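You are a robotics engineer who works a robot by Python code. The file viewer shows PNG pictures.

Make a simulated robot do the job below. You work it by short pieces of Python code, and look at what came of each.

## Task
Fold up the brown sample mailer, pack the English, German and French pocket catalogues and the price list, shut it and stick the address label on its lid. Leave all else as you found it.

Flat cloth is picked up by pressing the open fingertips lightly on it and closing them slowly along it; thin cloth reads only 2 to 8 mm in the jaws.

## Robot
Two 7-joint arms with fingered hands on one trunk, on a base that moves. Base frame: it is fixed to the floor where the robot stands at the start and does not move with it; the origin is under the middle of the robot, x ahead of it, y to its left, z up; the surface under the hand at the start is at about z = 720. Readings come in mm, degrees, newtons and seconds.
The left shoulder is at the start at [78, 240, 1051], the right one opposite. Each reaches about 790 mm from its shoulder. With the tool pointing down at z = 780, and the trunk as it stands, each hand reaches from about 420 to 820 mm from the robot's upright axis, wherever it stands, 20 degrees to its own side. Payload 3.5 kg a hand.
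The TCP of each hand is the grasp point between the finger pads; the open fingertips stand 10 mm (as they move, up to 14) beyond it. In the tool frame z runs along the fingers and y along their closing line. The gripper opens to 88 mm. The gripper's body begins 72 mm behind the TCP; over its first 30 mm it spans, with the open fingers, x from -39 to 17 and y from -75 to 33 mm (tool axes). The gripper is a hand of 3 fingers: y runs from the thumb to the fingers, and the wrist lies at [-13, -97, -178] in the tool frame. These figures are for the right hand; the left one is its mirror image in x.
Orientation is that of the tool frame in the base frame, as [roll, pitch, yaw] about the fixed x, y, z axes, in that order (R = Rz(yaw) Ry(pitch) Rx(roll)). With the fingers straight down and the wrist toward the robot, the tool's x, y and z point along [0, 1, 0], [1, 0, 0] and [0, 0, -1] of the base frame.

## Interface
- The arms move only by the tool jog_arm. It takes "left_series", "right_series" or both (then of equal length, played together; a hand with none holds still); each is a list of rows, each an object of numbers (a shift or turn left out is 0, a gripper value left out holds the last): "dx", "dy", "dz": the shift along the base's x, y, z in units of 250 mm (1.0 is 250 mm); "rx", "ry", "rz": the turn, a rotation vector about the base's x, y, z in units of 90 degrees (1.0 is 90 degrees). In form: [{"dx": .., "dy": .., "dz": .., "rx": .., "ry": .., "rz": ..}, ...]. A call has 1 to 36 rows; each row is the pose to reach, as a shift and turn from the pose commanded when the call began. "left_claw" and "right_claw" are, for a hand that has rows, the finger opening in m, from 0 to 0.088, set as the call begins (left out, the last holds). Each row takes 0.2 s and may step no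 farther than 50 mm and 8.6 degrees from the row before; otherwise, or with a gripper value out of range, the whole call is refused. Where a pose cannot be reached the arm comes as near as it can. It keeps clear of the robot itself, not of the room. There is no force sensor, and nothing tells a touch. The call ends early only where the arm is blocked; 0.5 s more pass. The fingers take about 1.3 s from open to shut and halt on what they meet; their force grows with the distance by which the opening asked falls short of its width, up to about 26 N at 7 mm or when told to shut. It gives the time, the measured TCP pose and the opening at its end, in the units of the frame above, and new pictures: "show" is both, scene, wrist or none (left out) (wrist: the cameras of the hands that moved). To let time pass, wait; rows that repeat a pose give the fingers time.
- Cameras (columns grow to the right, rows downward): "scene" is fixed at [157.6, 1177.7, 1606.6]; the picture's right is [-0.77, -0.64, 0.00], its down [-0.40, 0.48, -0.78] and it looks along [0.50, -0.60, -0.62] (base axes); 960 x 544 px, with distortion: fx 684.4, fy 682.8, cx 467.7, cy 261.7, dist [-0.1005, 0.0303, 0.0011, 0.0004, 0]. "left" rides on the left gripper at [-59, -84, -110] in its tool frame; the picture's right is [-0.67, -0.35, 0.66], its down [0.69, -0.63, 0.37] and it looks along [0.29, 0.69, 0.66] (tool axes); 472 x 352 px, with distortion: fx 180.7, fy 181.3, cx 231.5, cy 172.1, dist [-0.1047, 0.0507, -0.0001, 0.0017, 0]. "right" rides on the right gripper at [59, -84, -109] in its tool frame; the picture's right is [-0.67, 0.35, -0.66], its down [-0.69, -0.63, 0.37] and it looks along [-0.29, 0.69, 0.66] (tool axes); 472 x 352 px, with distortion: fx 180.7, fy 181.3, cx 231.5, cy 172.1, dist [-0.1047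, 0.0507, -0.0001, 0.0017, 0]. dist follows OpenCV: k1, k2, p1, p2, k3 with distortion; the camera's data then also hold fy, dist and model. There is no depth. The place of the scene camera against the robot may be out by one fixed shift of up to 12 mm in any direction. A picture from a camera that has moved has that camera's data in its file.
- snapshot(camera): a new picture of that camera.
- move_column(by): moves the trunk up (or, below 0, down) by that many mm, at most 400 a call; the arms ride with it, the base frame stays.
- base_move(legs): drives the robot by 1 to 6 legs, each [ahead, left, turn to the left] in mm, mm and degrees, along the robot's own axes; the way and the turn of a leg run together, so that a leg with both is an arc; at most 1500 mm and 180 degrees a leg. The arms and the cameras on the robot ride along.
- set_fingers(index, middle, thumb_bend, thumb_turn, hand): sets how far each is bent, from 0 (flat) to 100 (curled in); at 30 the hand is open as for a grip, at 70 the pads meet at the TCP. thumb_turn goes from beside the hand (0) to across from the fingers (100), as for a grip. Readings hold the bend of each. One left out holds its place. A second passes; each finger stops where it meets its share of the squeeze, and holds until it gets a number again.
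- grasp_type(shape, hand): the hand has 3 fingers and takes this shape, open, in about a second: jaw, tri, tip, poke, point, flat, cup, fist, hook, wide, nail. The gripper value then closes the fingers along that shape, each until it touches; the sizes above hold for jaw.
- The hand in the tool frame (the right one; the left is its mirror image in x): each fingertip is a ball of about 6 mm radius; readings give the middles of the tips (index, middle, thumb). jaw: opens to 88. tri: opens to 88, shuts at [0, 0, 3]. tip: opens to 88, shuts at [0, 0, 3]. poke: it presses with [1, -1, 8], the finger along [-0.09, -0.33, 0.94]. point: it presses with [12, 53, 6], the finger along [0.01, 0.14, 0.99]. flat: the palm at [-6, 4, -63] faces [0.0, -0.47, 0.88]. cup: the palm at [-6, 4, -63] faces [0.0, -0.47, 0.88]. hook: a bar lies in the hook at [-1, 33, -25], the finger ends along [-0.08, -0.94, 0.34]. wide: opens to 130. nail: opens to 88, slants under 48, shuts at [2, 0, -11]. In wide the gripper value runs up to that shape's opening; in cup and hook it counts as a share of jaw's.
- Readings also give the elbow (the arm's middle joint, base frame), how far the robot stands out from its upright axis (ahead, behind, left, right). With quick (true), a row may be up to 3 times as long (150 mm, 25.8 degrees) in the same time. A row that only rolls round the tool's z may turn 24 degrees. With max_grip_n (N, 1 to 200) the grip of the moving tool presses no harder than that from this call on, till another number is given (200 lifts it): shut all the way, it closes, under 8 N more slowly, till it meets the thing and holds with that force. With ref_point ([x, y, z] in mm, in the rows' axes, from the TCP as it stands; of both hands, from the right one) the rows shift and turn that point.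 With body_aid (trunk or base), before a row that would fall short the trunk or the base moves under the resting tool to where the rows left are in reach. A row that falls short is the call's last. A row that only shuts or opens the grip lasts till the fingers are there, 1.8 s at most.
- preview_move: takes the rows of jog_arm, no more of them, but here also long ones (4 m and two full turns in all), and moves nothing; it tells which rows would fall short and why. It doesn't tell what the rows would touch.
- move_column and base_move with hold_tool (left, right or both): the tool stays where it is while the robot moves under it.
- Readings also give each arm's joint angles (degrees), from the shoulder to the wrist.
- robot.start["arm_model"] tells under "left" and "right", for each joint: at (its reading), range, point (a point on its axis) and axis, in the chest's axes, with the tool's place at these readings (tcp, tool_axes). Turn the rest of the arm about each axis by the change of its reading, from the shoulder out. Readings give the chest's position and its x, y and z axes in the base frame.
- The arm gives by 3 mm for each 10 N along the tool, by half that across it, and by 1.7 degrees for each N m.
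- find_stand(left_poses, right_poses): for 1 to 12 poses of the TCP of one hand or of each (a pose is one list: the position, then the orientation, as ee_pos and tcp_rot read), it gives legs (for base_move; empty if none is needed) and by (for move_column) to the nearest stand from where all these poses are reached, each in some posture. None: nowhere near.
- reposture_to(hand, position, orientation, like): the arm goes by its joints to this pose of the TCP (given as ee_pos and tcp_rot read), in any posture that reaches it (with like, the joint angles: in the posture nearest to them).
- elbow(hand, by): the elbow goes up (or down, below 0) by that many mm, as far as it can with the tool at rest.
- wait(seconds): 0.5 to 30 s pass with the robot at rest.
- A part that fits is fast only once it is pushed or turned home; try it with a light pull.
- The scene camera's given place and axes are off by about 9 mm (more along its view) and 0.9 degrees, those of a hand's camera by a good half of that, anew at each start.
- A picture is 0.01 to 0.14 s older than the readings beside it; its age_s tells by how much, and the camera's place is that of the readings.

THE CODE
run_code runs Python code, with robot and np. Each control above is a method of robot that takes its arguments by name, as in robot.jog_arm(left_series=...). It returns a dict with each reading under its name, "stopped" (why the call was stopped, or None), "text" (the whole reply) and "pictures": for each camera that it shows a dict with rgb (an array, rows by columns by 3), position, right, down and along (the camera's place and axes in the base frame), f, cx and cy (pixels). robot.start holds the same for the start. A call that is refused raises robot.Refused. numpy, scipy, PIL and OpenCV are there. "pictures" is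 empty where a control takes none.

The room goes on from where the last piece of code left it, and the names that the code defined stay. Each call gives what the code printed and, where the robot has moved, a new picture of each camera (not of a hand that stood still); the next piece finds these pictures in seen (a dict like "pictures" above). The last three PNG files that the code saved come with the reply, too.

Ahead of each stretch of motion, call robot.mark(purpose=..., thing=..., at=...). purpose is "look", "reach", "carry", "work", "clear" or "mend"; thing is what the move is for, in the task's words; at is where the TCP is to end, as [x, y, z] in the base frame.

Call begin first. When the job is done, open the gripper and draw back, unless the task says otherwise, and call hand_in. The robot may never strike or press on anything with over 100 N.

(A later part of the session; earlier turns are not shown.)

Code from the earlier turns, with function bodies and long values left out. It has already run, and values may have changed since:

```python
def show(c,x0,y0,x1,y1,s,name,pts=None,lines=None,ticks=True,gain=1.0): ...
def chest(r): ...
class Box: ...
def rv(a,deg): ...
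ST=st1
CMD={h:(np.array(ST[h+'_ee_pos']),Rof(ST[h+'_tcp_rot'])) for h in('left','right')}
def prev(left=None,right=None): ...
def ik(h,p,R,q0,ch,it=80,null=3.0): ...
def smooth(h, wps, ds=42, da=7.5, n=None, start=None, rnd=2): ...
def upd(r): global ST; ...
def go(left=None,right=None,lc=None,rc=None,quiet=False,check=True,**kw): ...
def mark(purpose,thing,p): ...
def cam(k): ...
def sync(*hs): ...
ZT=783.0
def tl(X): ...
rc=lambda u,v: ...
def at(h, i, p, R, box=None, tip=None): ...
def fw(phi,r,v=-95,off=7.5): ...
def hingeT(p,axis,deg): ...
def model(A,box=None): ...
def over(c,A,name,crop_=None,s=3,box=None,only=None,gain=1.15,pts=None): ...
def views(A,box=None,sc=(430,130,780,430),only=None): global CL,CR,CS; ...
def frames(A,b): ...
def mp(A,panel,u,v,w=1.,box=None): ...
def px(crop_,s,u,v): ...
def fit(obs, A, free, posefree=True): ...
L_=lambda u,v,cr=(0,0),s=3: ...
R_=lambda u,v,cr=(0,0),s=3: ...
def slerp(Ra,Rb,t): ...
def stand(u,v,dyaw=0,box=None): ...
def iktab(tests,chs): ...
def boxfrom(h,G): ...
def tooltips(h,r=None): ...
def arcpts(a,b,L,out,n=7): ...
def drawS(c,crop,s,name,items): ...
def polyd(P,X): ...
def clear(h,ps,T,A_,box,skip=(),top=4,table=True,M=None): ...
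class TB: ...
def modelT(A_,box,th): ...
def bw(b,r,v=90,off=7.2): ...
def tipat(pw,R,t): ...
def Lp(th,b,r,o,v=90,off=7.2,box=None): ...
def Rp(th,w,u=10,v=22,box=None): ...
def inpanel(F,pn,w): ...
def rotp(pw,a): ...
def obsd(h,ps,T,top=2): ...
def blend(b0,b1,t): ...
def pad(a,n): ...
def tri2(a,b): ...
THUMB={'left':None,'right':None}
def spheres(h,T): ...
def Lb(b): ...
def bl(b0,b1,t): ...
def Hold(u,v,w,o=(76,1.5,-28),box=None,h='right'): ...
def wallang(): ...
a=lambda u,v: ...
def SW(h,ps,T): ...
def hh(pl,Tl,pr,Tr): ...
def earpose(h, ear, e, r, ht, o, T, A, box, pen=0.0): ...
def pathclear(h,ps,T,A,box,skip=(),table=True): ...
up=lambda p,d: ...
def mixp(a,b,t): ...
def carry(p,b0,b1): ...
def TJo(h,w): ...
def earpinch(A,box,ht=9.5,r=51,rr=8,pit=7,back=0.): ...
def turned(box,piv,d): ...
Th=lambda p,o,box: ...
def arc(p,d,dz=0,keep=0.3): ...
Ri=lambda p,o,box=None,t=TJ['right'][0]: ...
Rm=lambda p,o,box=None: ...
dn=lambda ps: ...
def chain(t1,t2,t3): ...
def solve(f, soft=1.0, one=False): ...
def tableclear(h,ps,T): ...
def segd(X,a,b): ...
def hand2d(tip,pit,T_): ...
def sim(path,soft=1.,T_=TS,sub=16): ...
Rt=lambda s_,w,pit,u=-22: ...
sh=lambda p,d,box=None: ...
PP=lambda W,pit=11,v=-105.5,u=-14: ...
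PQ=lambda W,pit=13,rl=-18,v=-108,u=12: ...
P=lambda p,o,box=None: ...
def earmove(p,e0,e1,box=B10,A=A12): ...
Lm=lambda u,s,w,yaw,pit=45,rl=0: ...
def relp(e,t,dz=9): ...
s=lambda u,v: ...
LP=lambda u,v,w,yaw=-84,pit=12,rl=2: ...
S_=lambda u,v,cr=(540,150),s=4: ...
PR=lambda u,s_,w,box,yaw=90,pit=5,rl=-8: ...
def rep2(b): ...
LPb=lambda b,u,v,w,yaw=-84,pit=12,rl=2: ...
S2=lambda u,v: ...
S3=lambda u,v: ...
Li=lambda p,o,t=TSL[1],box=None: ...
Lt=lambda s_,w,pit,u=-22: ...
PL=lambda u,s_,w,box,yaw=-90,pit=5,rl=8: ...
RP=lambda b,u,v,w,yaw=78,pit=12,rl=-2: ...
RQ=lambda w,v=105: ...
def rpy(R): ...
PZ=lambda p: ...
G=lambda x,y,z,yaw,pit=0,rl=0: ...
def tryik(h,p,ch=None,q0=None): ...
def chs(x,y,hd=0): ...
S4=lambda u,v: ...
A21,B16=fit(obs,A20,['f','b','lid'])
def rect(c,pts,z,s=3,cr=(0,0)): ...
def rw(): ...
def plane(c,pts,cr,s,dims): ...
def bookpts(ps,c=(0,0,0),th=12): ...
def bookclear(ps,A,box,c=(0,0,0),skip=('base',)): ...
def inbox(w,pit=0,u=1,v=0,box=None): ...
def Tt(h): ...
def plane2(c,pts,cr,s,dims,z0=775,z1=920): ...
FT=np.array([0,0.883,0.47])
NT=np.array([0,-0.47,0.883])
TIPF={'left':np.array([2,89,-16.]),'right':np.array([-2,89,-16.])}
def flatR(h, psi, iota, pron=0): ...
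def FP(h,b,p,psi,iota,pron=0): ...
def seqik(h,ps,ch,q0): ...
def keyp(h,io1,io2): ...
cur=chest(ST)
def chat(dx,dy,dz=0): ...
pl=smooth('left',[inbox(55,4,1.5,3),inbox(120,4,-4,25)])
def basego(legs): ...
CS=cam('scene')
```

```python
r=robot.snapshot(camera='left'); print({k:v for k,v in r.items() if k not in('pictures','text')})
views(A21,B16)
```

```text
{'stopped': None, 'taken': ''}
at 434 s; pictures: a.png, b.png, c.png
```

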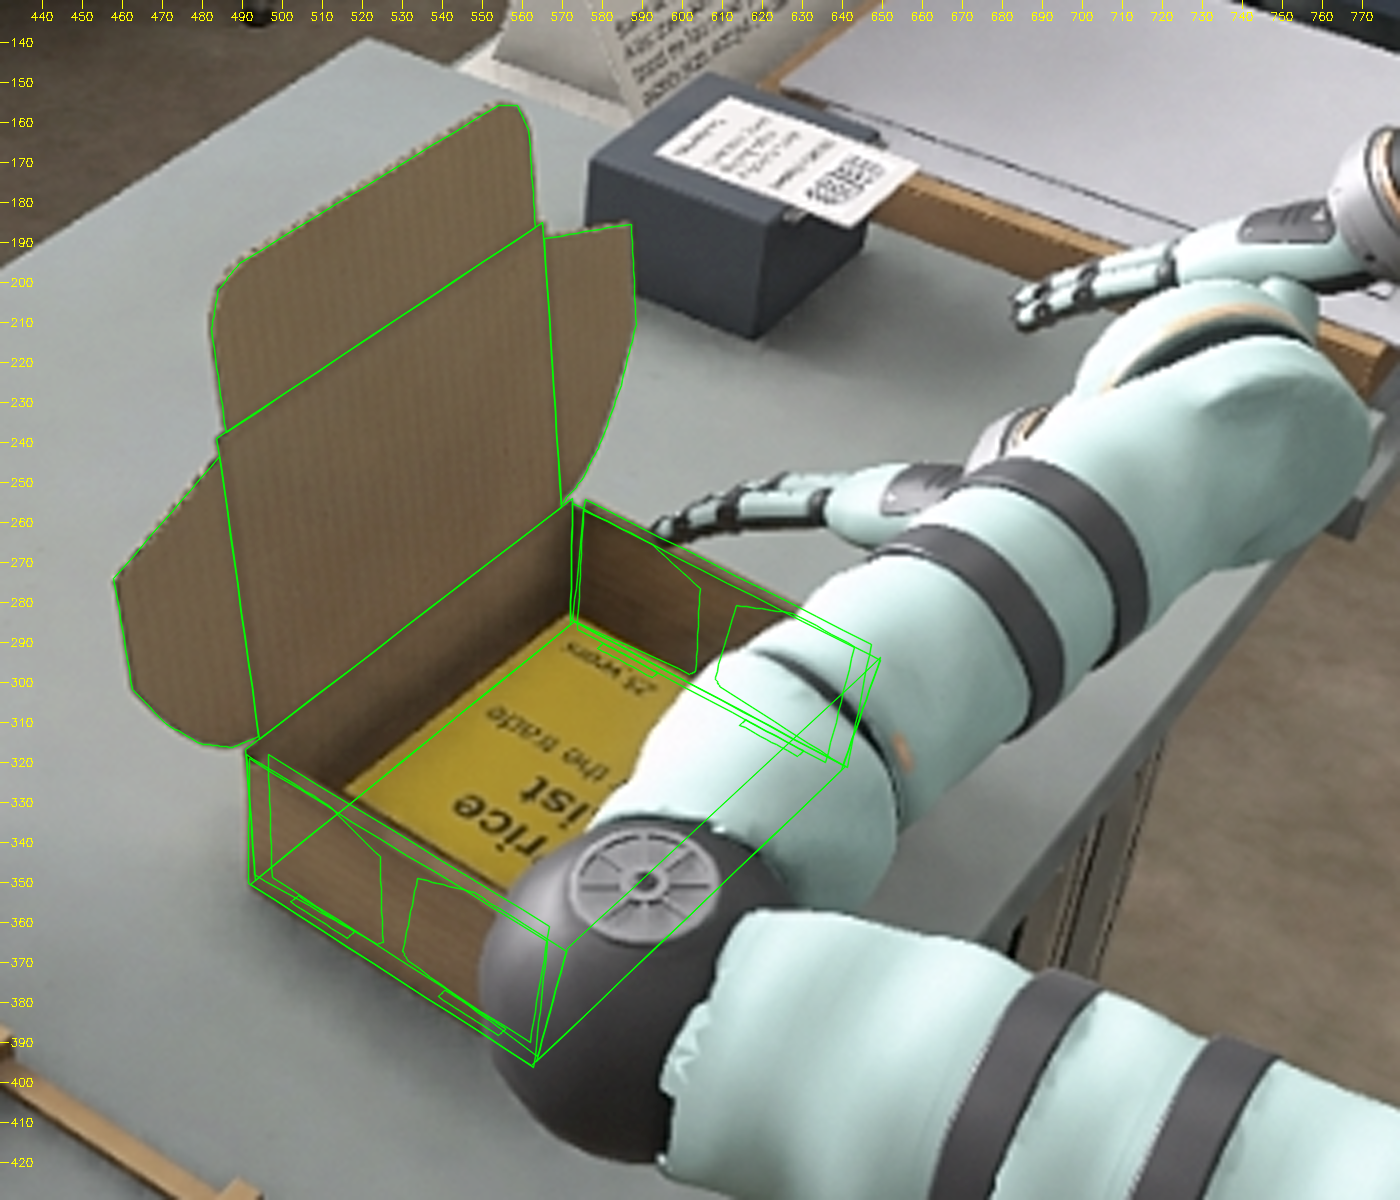

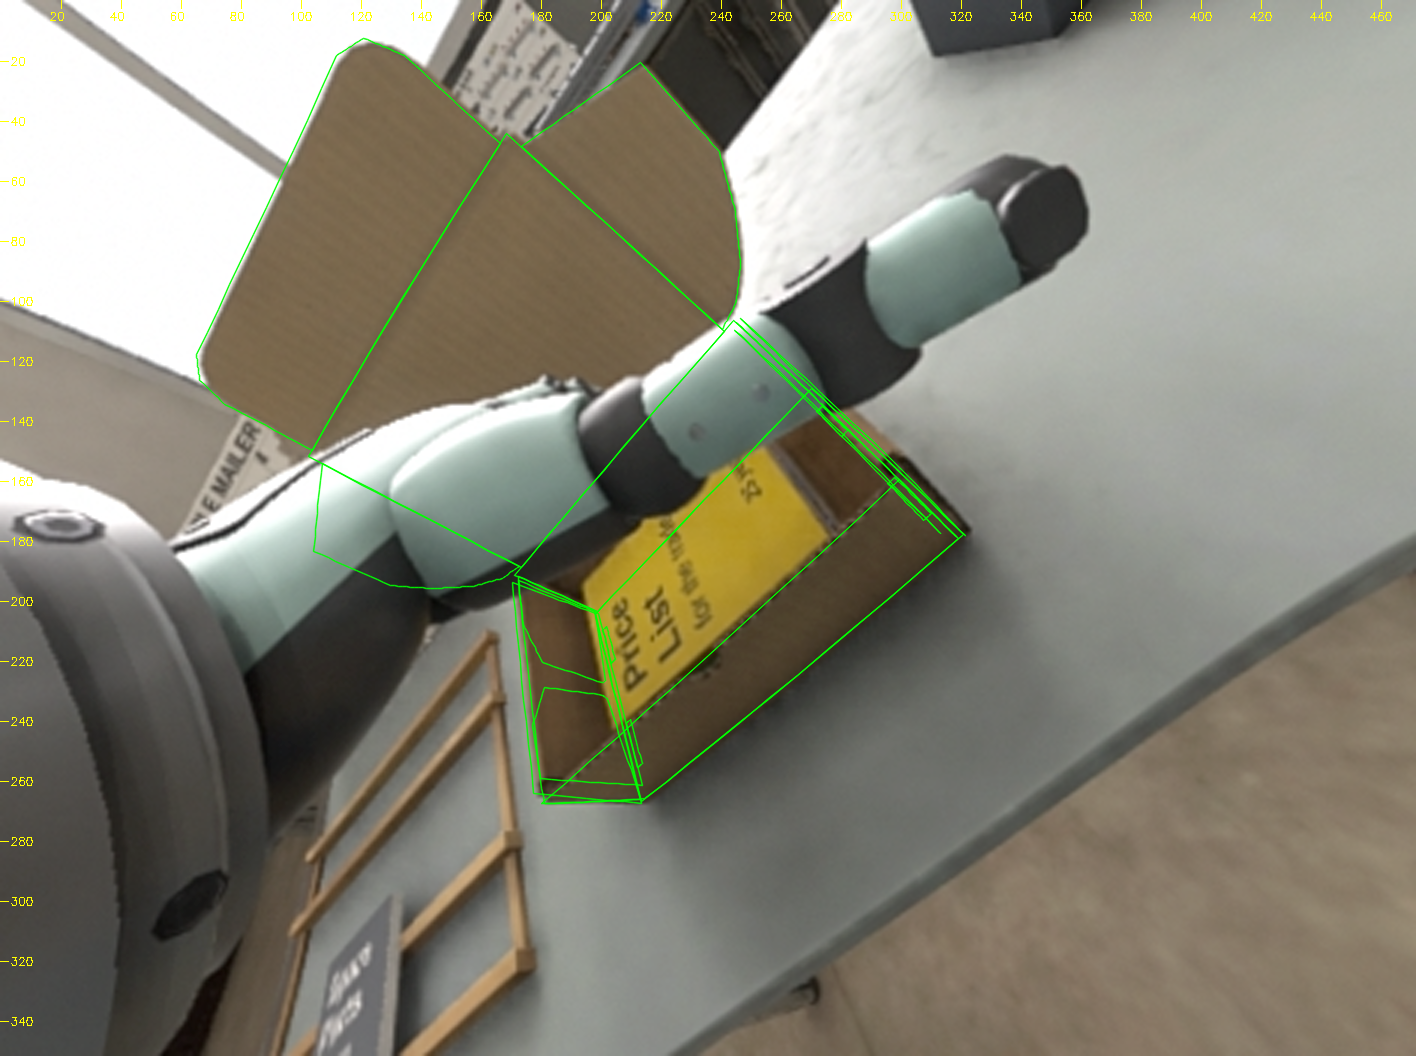

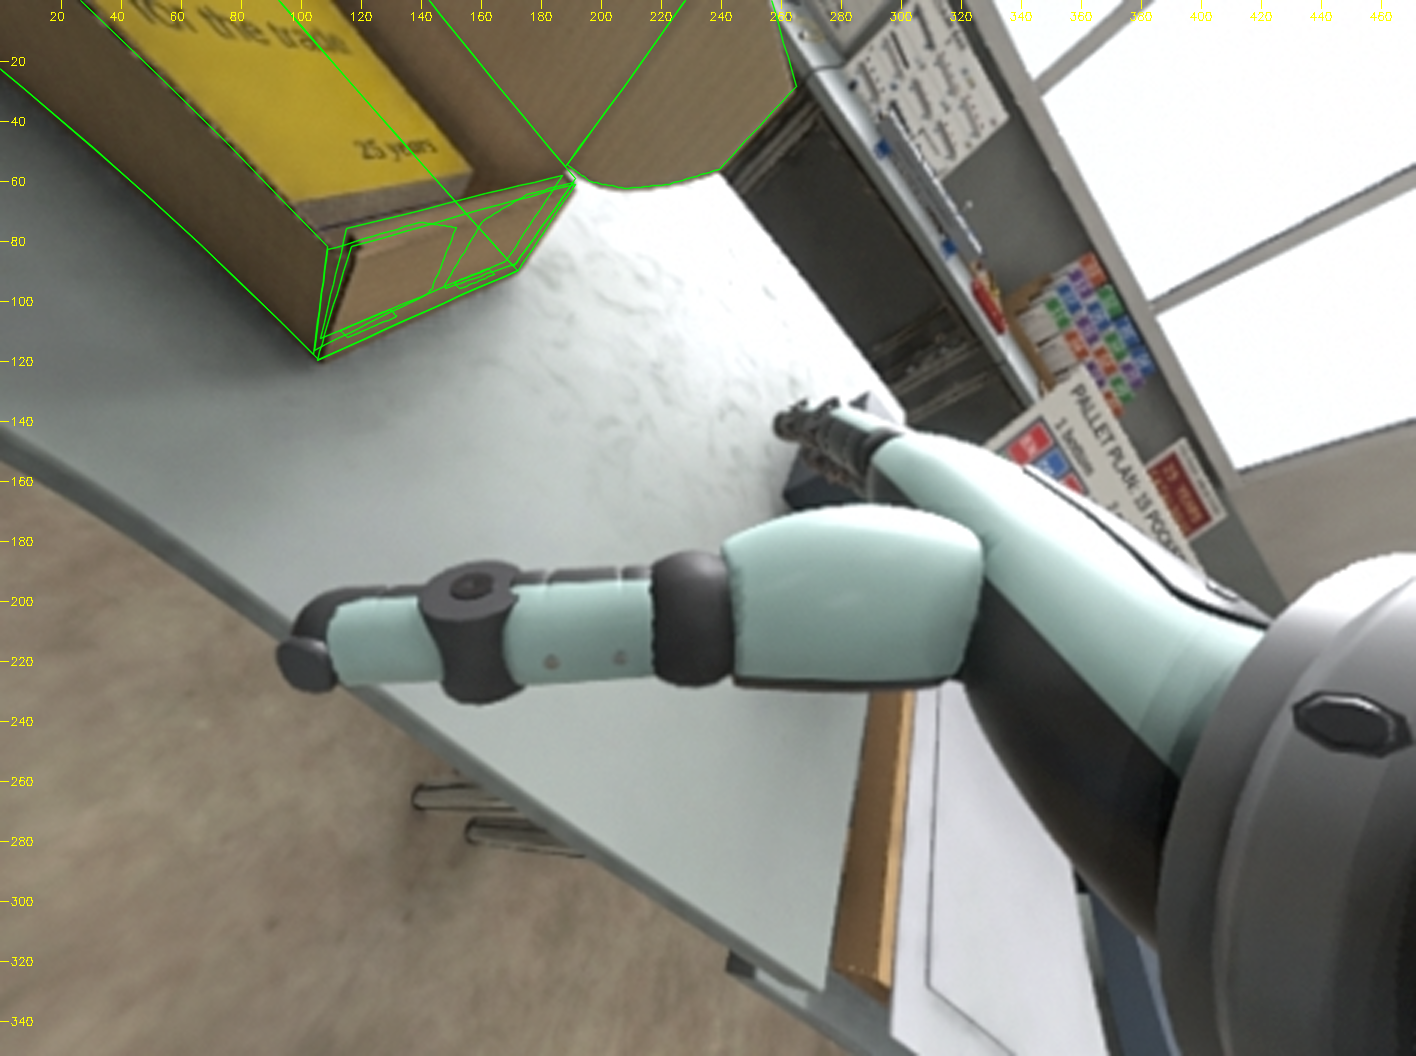

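```python
TIPF={'left':np.array([-10.5,80.7,-20.3]),'right':np.array([9.6,80.4,-20.1])}
TF={'left':np.array([[-10.5,80.7,-20.3],[9.9,89.3,-17.9],[-89,-40,-70]]),'right':np.array([[9.6,80.4,-20.1],[-9.2,89.7,-16.0],[89,-40,-70]])}
for h in TF:
    m=-1 if h=='left' else 1
    a=np.array([8*m,-22,-82.]); THUMB[h]=[list(a+(TF[h][2]-a)*t)+[r_] for t,r_ in zip(np.linspace(0,1,8),[16,16,14,10,8.5,9,7,6])]
def AL(phi,bL,bR=None,tau=0,A=None):
    A=dict(A or A21); A['lid']=90+phi-A['b']; A['lfL']=bL; A['lfR']=bL if bR is None else bR; A['tuck']=tau; return A
def flaptip(h,phi,be,b,psi=30,S=106,D=36):
    s=1 if h=='left' else -1; k='lfL' if s>0 else 'lfR'; A=AL(phi,be)
    if be>=90-psi: return b.L(mp(A,k,140.5+S,s*(99+D),-6.5,b))
    e=b.L(mp(A,k,140.5+S,s*159,1,b)); c,sn=np.cos(np.radians(psi)),np.sin(np.radians(psi))
    off=7.5+1.5*(1-be/(90-psi))
    return e+(60-D)*np.array([c,-s*sn,0])+off*np.array([sn,s*c,0])
SW1=[(-9.1,0),(-4,3),(0,10),(2,22),(3,35),(3,48),(3,60),(3,72),(3,85),(3,94),(3,100)]
def sweep(h,b): return [FP(h,b,flaptip(h,p,be,b),30,40) for p,be in SW1]
PU=[(10,39),(18,38),(27,36),(36,34),(44,32),(49,31),(52,30)]
def pull(h,b,be=100): return [FP(h,b,flaptip(h,p,be,b),30,io) for p,io in PU]
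for h in('left','right'):
    for (p,be),ps in zip(SW1,sweep(h,B16)): print(h,p,be,flaptip(h,p,be,B16).round(1),clear(h,ps,TF[h],AL(p,be),B16,top=3))
    for (p,io),ps in zip(PU,pull(h,B16)): print(h,p,flaptip(h,p,100,B16).round(1),clear(h,ps,TF[h],AL(p,100),B16,skip=('lfL','lfR'),top=3))
pl=smooth('left',[FP('left',B16,(25,130,170),22,36,30),FP('left',B16,(85,195,175),30,40),FP('left',B16,(123,172,175),30,40)])
pr=smooth('right',[FP('right',B16,(60,-215,170),25,38,20),FP('right',B16,(123,-172,175),30,40)],n=len(pl))
print(len(pl),len(pr),pathclear('left',pl,TF['left'],A21,B16),pathclear('right',pr,TF['right'],A21,B16))
print(prev(left=pl+sweep('left',B16)+pull('left',B16),right=pr+sweep('right',B16)+pull('right',B16)))
```

```text
left -9.1 0 [118.6 154.8 174.9] [(12.0, 'lfL', 'mid5'), (54.1, 'lid', 'idx7'), (64.4, 'tuck', 'idx7')]
left -4 3 [106.  154.6 176.2] [(11.6, 'lfL', 'mid5'), (52.9, 'lid', 'idx7'), (64.3, 'tuck', 'idx7')]
left 0 10 [ 91.3 153.7 176.3] [(10.6, 'lfL', 'mid6'), (49.6, 'lid', 'idx7'), (62.3, 'tuck', 'idx7')]
left 2 22 [ 75.4 149.9 175.4] [(9.9, 'lfL', 'mid6'), (44.0, 'lid', 'idx7'), (57.9, 'tuck', 'idx7')]
left 3 35 [ 61.5 143.2 174.3] [(8.6, 'lfL', 'mid7'), (38.2, 'lid', 'idx7'), (53.2, 'tuck', 'idx7')]
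left 3 48 [ 51.1 133.9 173.8] [(5.4, 'lfL', 'mid7'), (33.2, 'lid', 'idx7'), (48.7, 'tuck', 'idx7')]
left 3 60 [ 43.6 123.5 174.7] [(0.5, 'lfL', 'idx7'), (29.8, 'lid', 'idx7'), (44.4, 'tuck', 'idx7')]
left 3 72 [ 39.1 117.3 174.5] [(0.5, 'lfL', 'idx7'), (29.8, 'lid', 'idx7'), (43.8, 'tuck', 'idx7')]
left 3 85 [ 35.8 109.6 174.3] [(0.5, 'lfL', 'idx7'), (29.8, 'lid', 'idx7'), (43.1, 'tuck', 'idx7')]
left 3 94 [ 34.6 104.  174.2] [(0.5, 'lfL', 'idx7'), (29.8, 'lid', 'idx7'), (42.5, 'tuck', 'idx7')]
left 3 100 [ 34.3 100.1 174.2] [(0.5, 'lfL', 'idx7'), (29.8, 'lid', 'idx7'), (42.1, 'tuck', 'idx7')]
left 10 [ 21.9 100.1 168.3] [(29.8, 'lid', 'idx7'), (42.1, 'tuck', 'idx7'), (69.5, 'iL', 'mid7')]
left 18 [  8.8 100.1 159.7] [(29.8, 'lid', 'idx7'), (41.7, 'tuck', 'idx6'), (60.8, 'iL', 'mid7')]
left 27 [ -4.3 100.1 148. ] [(29.8, 'lid', 'idx7'), (41.1, 'tuck', 'idx6'), (48.9, 'iL', 'mid7')]
left 36 [-15.5 100.1 134.4] [(29.8, 'lid', 'idx7'), (35.1, 'iL', 'mid7'), (35.6, 'oL', 'mid7')]
left 44 [-23.5 100.1 121. ] [(21.6, 'iL', 'mid7'), (22.3, 'oL', 'mid7'), (25.4, 'feL', 'mid7')]
left 49 [-27.6 100.1 112.1] [(12.6, 'iL', 'mid7'), (13.7, 'oL', 'mid7'), (15.8, 'feL', 'mid7')]
left 52 [-29.6 100.1 106.6] [(7.1, 'iL', 'mid7'), (8.6, 'oL', 'mid7'), (10.1, 'feL', 'mid7')]
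right -9.1 0 [ 118.6 -154.8  174.9] [(7.0, 'lfR', 'mid5'), (54.1, 'lid', 'idx7'), (64.4, 'tuck', 'idx7')]
right -4 3 [ 106.  -154.6  176.2] [(6.5, 'lfR', 'mid5'), (52.9, 'lid', 'idx7'), (64.3, 'tuck', 'idx7')]
right 0 10 [  91.3 -153.7  176.3] [(6.0, 'lfR', 'mid5'), (49.6, 'lid', 'idx7'), (62.3, 'tuck', 'idx7')]
right 2 22 [  75.4 -149.9  175.4] [(5.6, 'lfR', 'mid5'), (44.0, 'lid', 'idx7'), (57.9, 'tuck', 'idx7')]
right 3 35 [  61.5 -143.2  174.3] [(5.2, 'lfR', 'mid5'), (38.2, 'lid', 'idx7'), (53.2, 'tuck', 'idx7')]
right 3 48 [  51.1 -133.9  173.8] [(4.7, 'lfR', 'mid7'), (33.2, 'lid', 'idx7'), (48.7, 'tuck', 'idx7')]
right 3 60 [  43.6 -123.5  174.7] [(0.5, 'lfR', 'idx7'), (29.8, 'lid', 'idx7'), (44.4, 'tuck', 'idx7')]
right 3 72 [  39.1 -117.3  174.5] [(0.5, 'lfR', 'idx7'), (29.8, 'lid', 'idx7'), (43.8, 'tuck', 'idx7')]
right 3 85 [  35.8 -109.6  174.3] [(0.5, 'lfR', 'idx7'), (29.8, 'lid', 'idx7'), (43.1, 'tuck', 'idx7')]
right 3 94 [  34.6 -104.   174.2] [(0.5, 'lfR', 'idx7'), (29.8, 'lid', 'idx7'), (42.5, 'tuck', 'idx7')]
right 3 100 [  34.3 -100.1  174.2] [(0.5, 'lfR', 'idx7'), (29.8, 'lid', 'idx7'), (42.1, 'tuck', 'idx7')]
right 10 [  21.9 -100.1  168.3] [(29.8, 'lid', 'idx7'), (42.1, 'tuck', 'idx7'), (69.8, 'iR', 'mid7')]
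right 18 [   8.8 -100.1  159.7] [(29.8, 'lid', 'idx7'), (41.5, 'tuck', 'idx6'), (61.2, 'iR', 'mid7')]
right 27 [  -4.3 -100.1  148. ] [(29.8, 'lid', 'idx7'), (41.0, 'tuck', 'idx6'), (49.4, 'iR', 'mid7')]
right 36 [ -15.5 -100.1  134.4] [(29.8, 'lid', 'idx7'), (35.7, 'iR', 'mid7'), (36.5, 'oR', 'mid7')]
right 44 [ -23.5 -100.1  121. ] [(22.3, 'iR', 'mid7'), (23.4, 'oR', 'mid7'), (26.6, 'feR', 'mid7')]
right 49 [ -27.6 -100.1  112.1] [(13.4, 'iR', 'mid7'), (15.0, 'oR', 'mid7'), (17.2, 'feR', 'mid7')]
right 52 [ -29.6 -100.1  106.6] [(7.9, 'iR', 'mid7'), (10.2, 'oR', 'mid7'), (11.7, 'feR', 'mid7')]
13 13 ((19.4, 'lfL', 'idx7'), 11) ((21.0, 'lfR', 'idx7'), 11)
every row is in reach
left fingertips at the last pose, as now bent (base frame): [[537.0, 558.0, 889.0], [536.0, 559.0, 868.0], [464.0, 582.0, 1022.0]]
right fingertips at the last pose, as now bent (base frame): [[526.0, 358.0, 891.0], [525.0, 357.0, 870.0], [428.0, 374.0, 1001.0]]
at 434 s; pictures: scene
```

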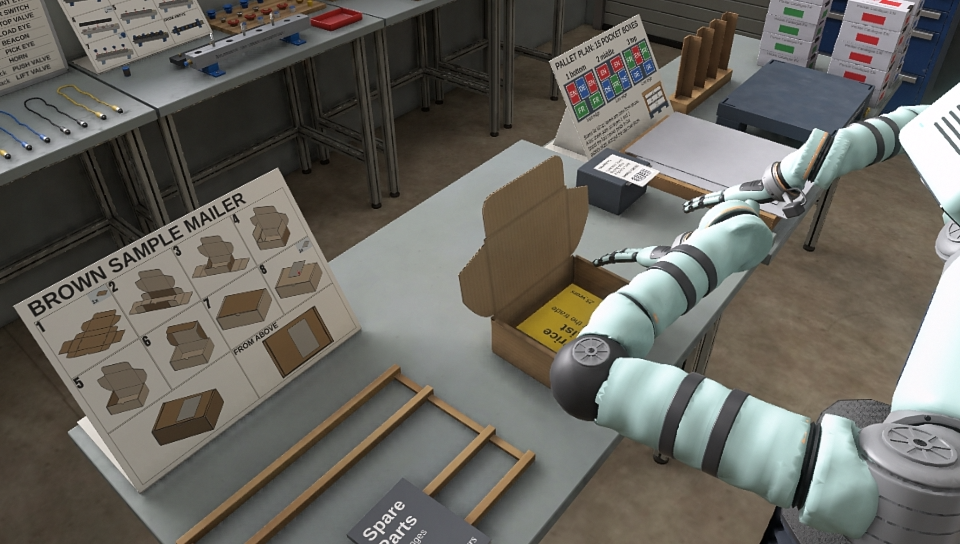

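```python
FLAT={'left':True,'right':True}
_spOld=spheres
def spheres(h,T):
    S=_spOld(h,T)
    if FLAT[h]:
        m=np.array([1,1,1.]) if h=='right' else np.array([-1,1,1.])
        S=[s for s in S if s[0][:3] not in('idx','mid')]
        for nm,a,t in(('idx',np.array([7,25,-63.])*m,T[0]),('mid',np.array([-10,27,-62.])*m,T[1])):
            S+=[(nm+str(k),a+(t-a)*k/11,8.5-2.5*k/11) for k in range(12)]
    return S
for h in CMD: CMD[h]=(CMD[h][0]+[3.4,4.0,0],CMD[h][1])
PSI=21
def sweep(h,b): return [FP(h,b,flaptip(h,p,be,b),PSI,40) for p,be in SW1]
def pull(h,b,be=100): return [FP(h,b,flaptip(h,p,be,b),PSI,io) for p,io in PU]
for h in('left','right'):
    print([ (be,clear(h,ps,TF[h],AL(p,be),B16,top=1)[0]) for (p,be),ps in zip(SW1,sweep(h,B16))])
    print([ (p,clear(h,ps,TF[h],AL(p,100),B16,skip=('lfL','lfR'),top=2)) for (p,io),ps in zip(PU,pull(h,B16))])
pl=smooth('left',[FP('left',B16,(25,130,170),16,36,30),FP('left',B16,(85,190,175),PSI,40),FP('left',B16,(121,168,175),PSI,40)])
pr=smooth('right',[FP('right',B16,(60,-215,170),18,38,20),FP('right',B16,(121,-168,175),PSI,40)],n=len(pl))
cl,cr_=pathclear('left',pl,TF['left'],A21,B16),pathclear('right',pr,TF['right'],A21,B16);print(cl,cr_)
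print(min(hh(a,TF['left'],b_,TF['right']) for a,b_ in zip(pl,pr)))
assert cl[0][0]>8 and cr_[0][0]>8
r=go(left=pl,right=pr,quiet=True); rep2(B16); print(Tt('left').round(1),Tt('right').round(1))
views(A21,B16)
```

```text
[(0, (3.0, 'lfL', 'mid7')), (3, (2.7, 'lfL', 'mid8')), (10, (2.2, 'lfL', 'mid8')), (22, (1.7, 'lfL', 'mid8')), (35, (1.3, 'lfL', 'mid8')), (48, (1.0, 'lfL', 'mid8')), (60, (0.5, 'lfL', 'idx11')), (72, (0.5, 'lfL', 'idx11')), (85, (0.5, 'lfL', 'idx11')), (94, (0.5, 'lfL', 'idx11')), (100, (0.5, 'lfL', 'idx11'))]
[(10, [(29.8, 'lid', 'idx11'), (42.1, 'tuck', 'idx11')]), (18, [(29.8, 'lid', 'idx11'), (41.8, 'tuck', 'idx10')]), (27, [(29.8, 'lid', 'idx11'), (41.1, 'tuck', 'idx9')]), (36, [(29.8, 'lid', 'idx11'), (35.1, 'iL', 'mid11')]), (44, [(21.6, 'iL', 'mid11'), (22.4, 'oL', 'mid11')]), (49, [(12.6, 'iL', 'mid11'), (13.8, 'oL', 'mid11')]), (52, [(7.1, 'iL', 'mid11'), (8.8, 'oL', 'mid11')])]
[(0, (2.2, 'lfR', 'mid7')), (3, (2.1, 'lfR', 'mid7')), (10, (1.8, 'lfR', 'mid7')), (22, (1.5, 'lfR', 'mid7')), (35, (1.2, 'lfR', 'mid7')), (48, (0.8, 'lfR', 'mid8')), (60, (0.0, 'lfR', 'mid11')), (72, (0.5, 'lfR', 'idx11')), (85, (0.5, 'lfR', 'idx11')), (94, (0.5, 'lfR', 'idx11')), (100, (0.5, 'lfR', 'idx11'))]
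[(10, [(29.8, 'lid', 'idx11'), (42.1, 'tuck', 'idx11')]), (18, [(29.8, 'lid', 'idx11'), (41.8, 'tuck', 'idx10')]), (27, [(29.8, 'lid', 'idx11'), (40.9, 'tuck', 'idx9')]), (36, [(29.8, 'lid', 'idx11'), (35.7, 'iR', 'mid11')]), (44, [(22.3, 'iR', 'mid11'), (23.4, 'oR', 'mid11')]), (49, [(13.4, 'iR', 'mid11'), (15.1, 'oR', 'mid11')]), (52, [(7.9, 'iR', 'mid11'), (10.2, 'oR', 'mid11')])]
((15.1, 'lfL', 'idx11'), 11) ((15.0, 'lfR', 'mid8'), 12)
(57.3, 'th7', 'th7')
left err [-1.8 -0.2 -0.5] 139.2 [0.0, 0.0, 0.0, 7.0] [[119.3, 167.5, 174.5], [114.7, 169.7, 153.8], [69.5, 178.2, 320.0]]
right err [0.7 1.7 1.3] 139.3 [1.0, 0.0, 0.0, 5.0] [[121.5, -166.8, 176.3], [117.6, -169.2, 155.4], [73.6, -176.9, 322.6]]
[[-10.5  80.7 -20.3]
 [  8.6  89.2 -16. ]
 [-88.8 -39.8 -76.1]] [[  9.6  80.4 -20.1]
 [ -9.2  89.7 -16. ]
 [ 90.  -38.9 -75.8]]
at 438 s; pictures: scene, right, left, a.png, b.png, c.png
```

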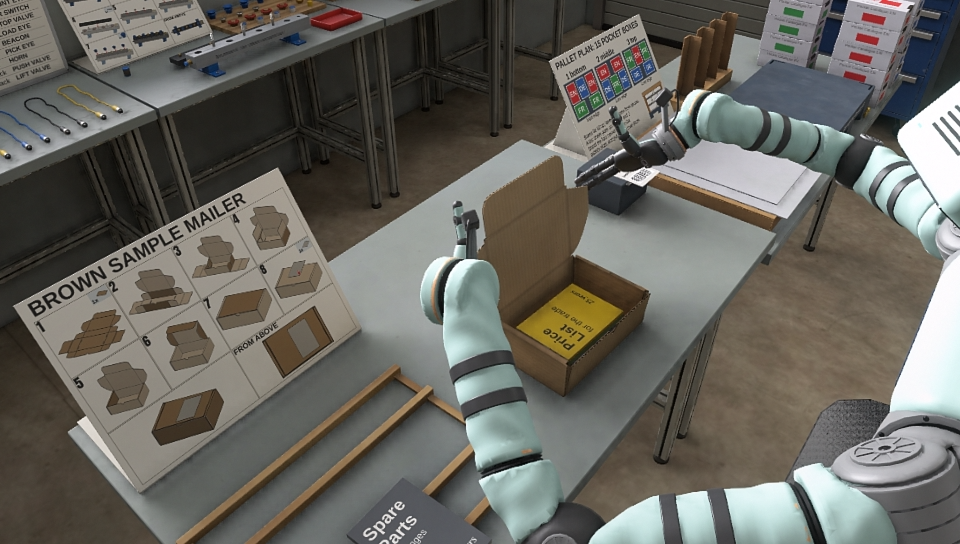

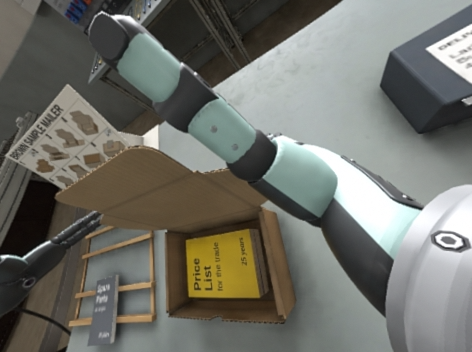

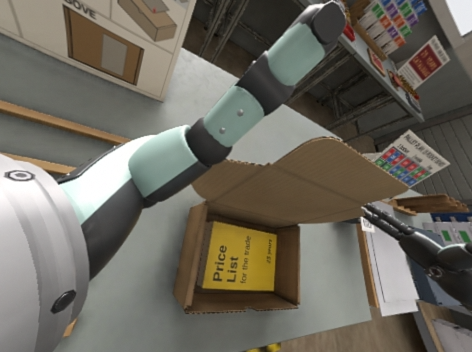

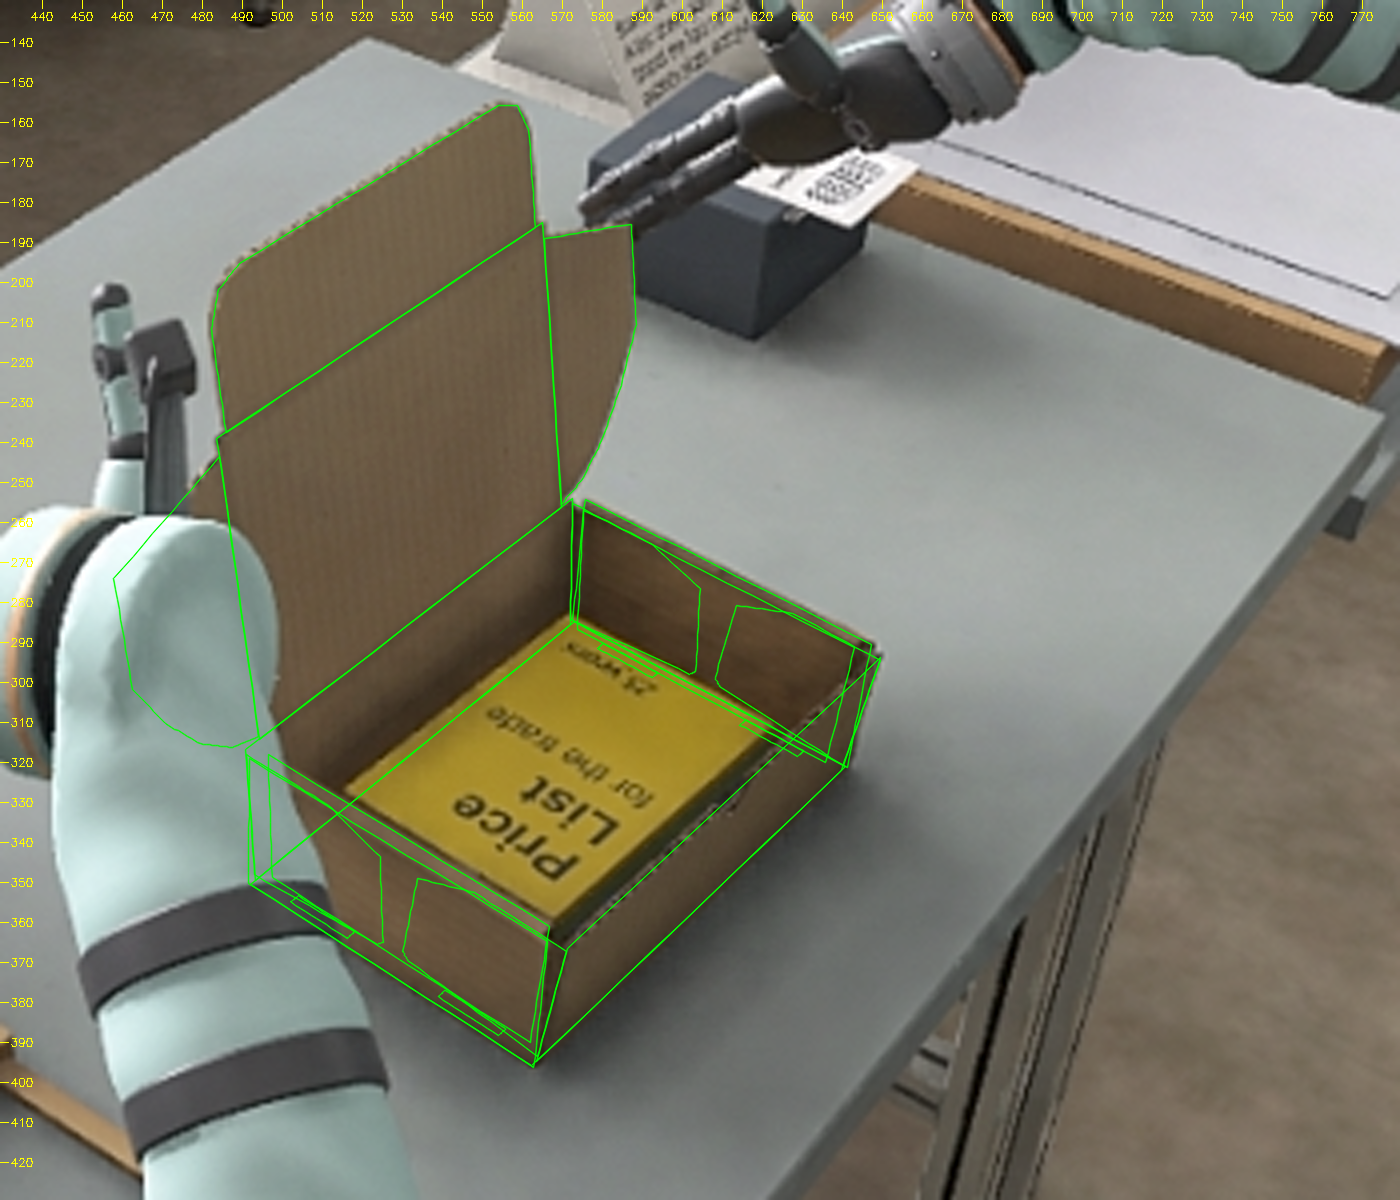

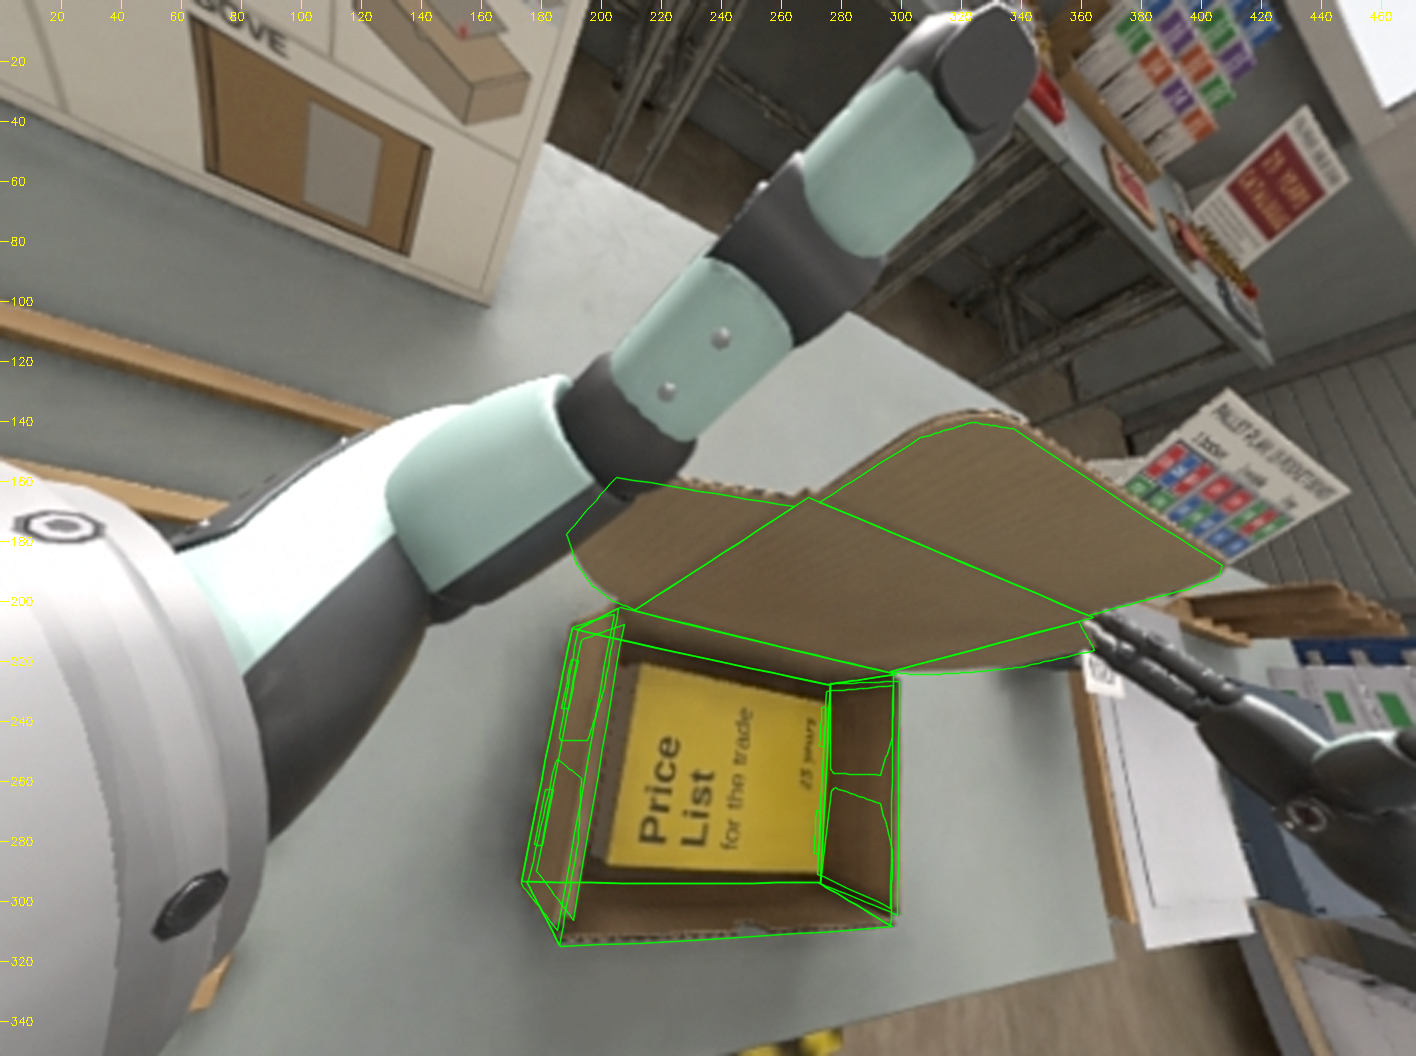

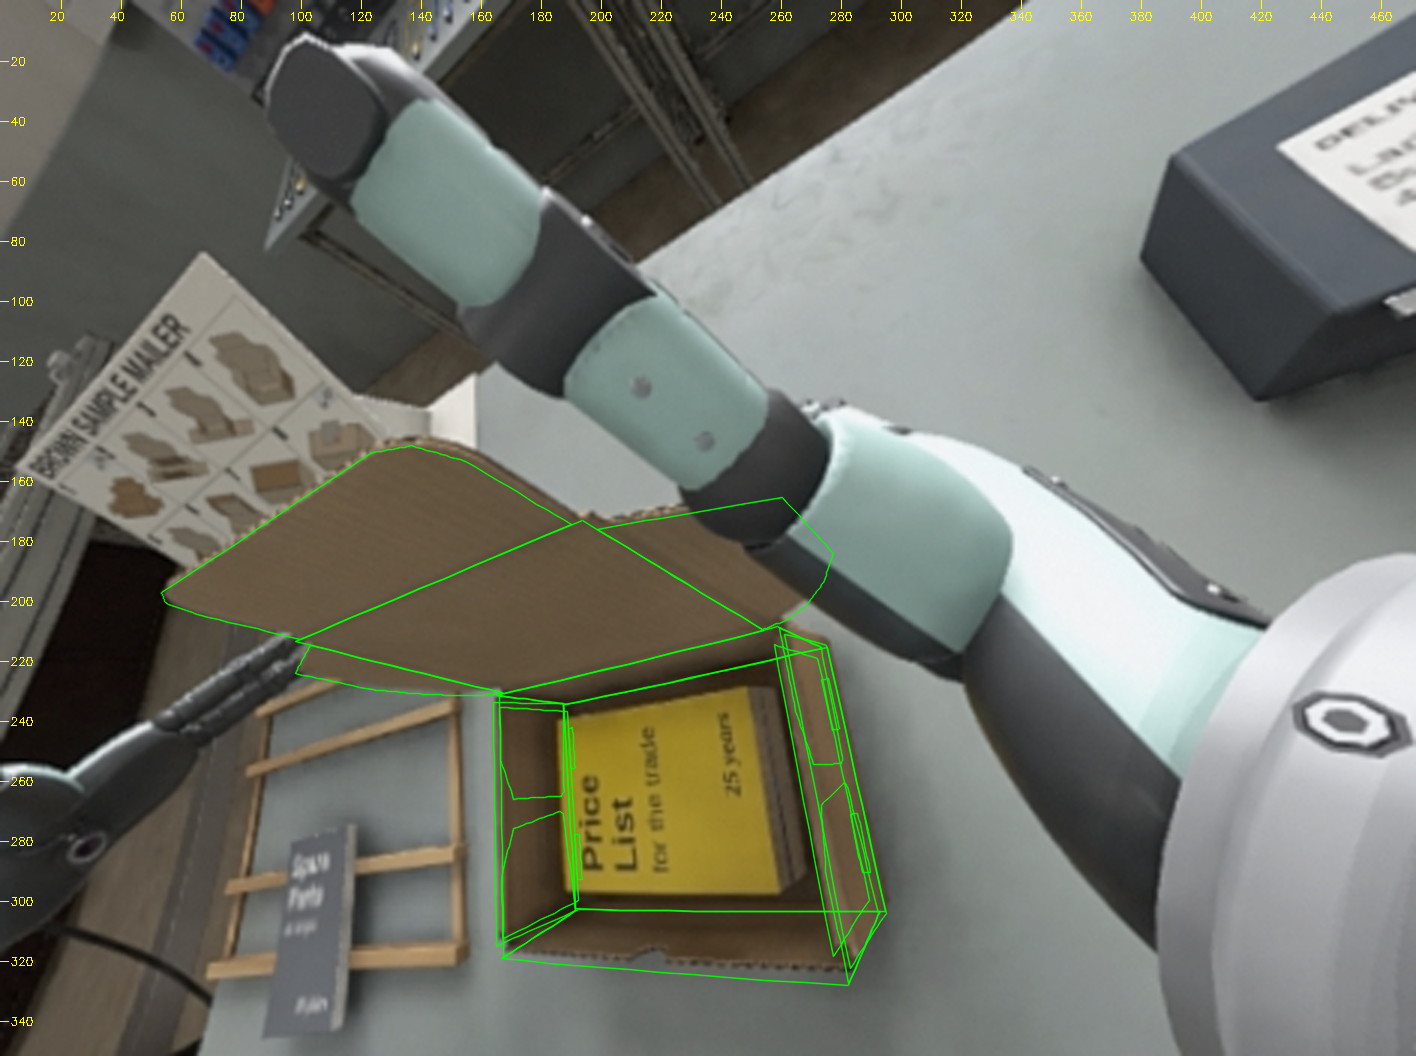

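```python
B17=Box(B16.o[0]+2,B16.o[1],B16.yaw,ZT)
ERR={'left':np.array([-1.5,0,-0.5]),'right':np.array([0.7,1.5,1.0])}
def cor(h,ps): return [(p-B17.R@ERR[h],R) for p,R in ps]
sl,sr=cor('left',sweep('left',B17)),cor('right',sweep('right',B17))
mark('work','lid flaps of the brown sample mailer',sl[-1])
r=go(left=sl,right=sr,quiet=True); rep2(B17)
A22=AL(3,96)
views(A22,B17)
```

```text
left err [-1.2  2.4  0.1] 139.7 [0.0, 0.0, 0.0, 7.0] [[34.2, 102.8, 174.2], [24.9, 104.1, 150.6], [-15.8, 113.3, 320.2]]
right err [0.3 2.3 0.1] 139.3 [1.0, 0.0, 0.0, 5.0] [[33.5, -100.4, 173.5], [33.8, -114.0, 151.9], [-14.6, -109.6, 319.8]]
at 441 s; pictures: scene, right, left, a.png, b.png, c.png
```

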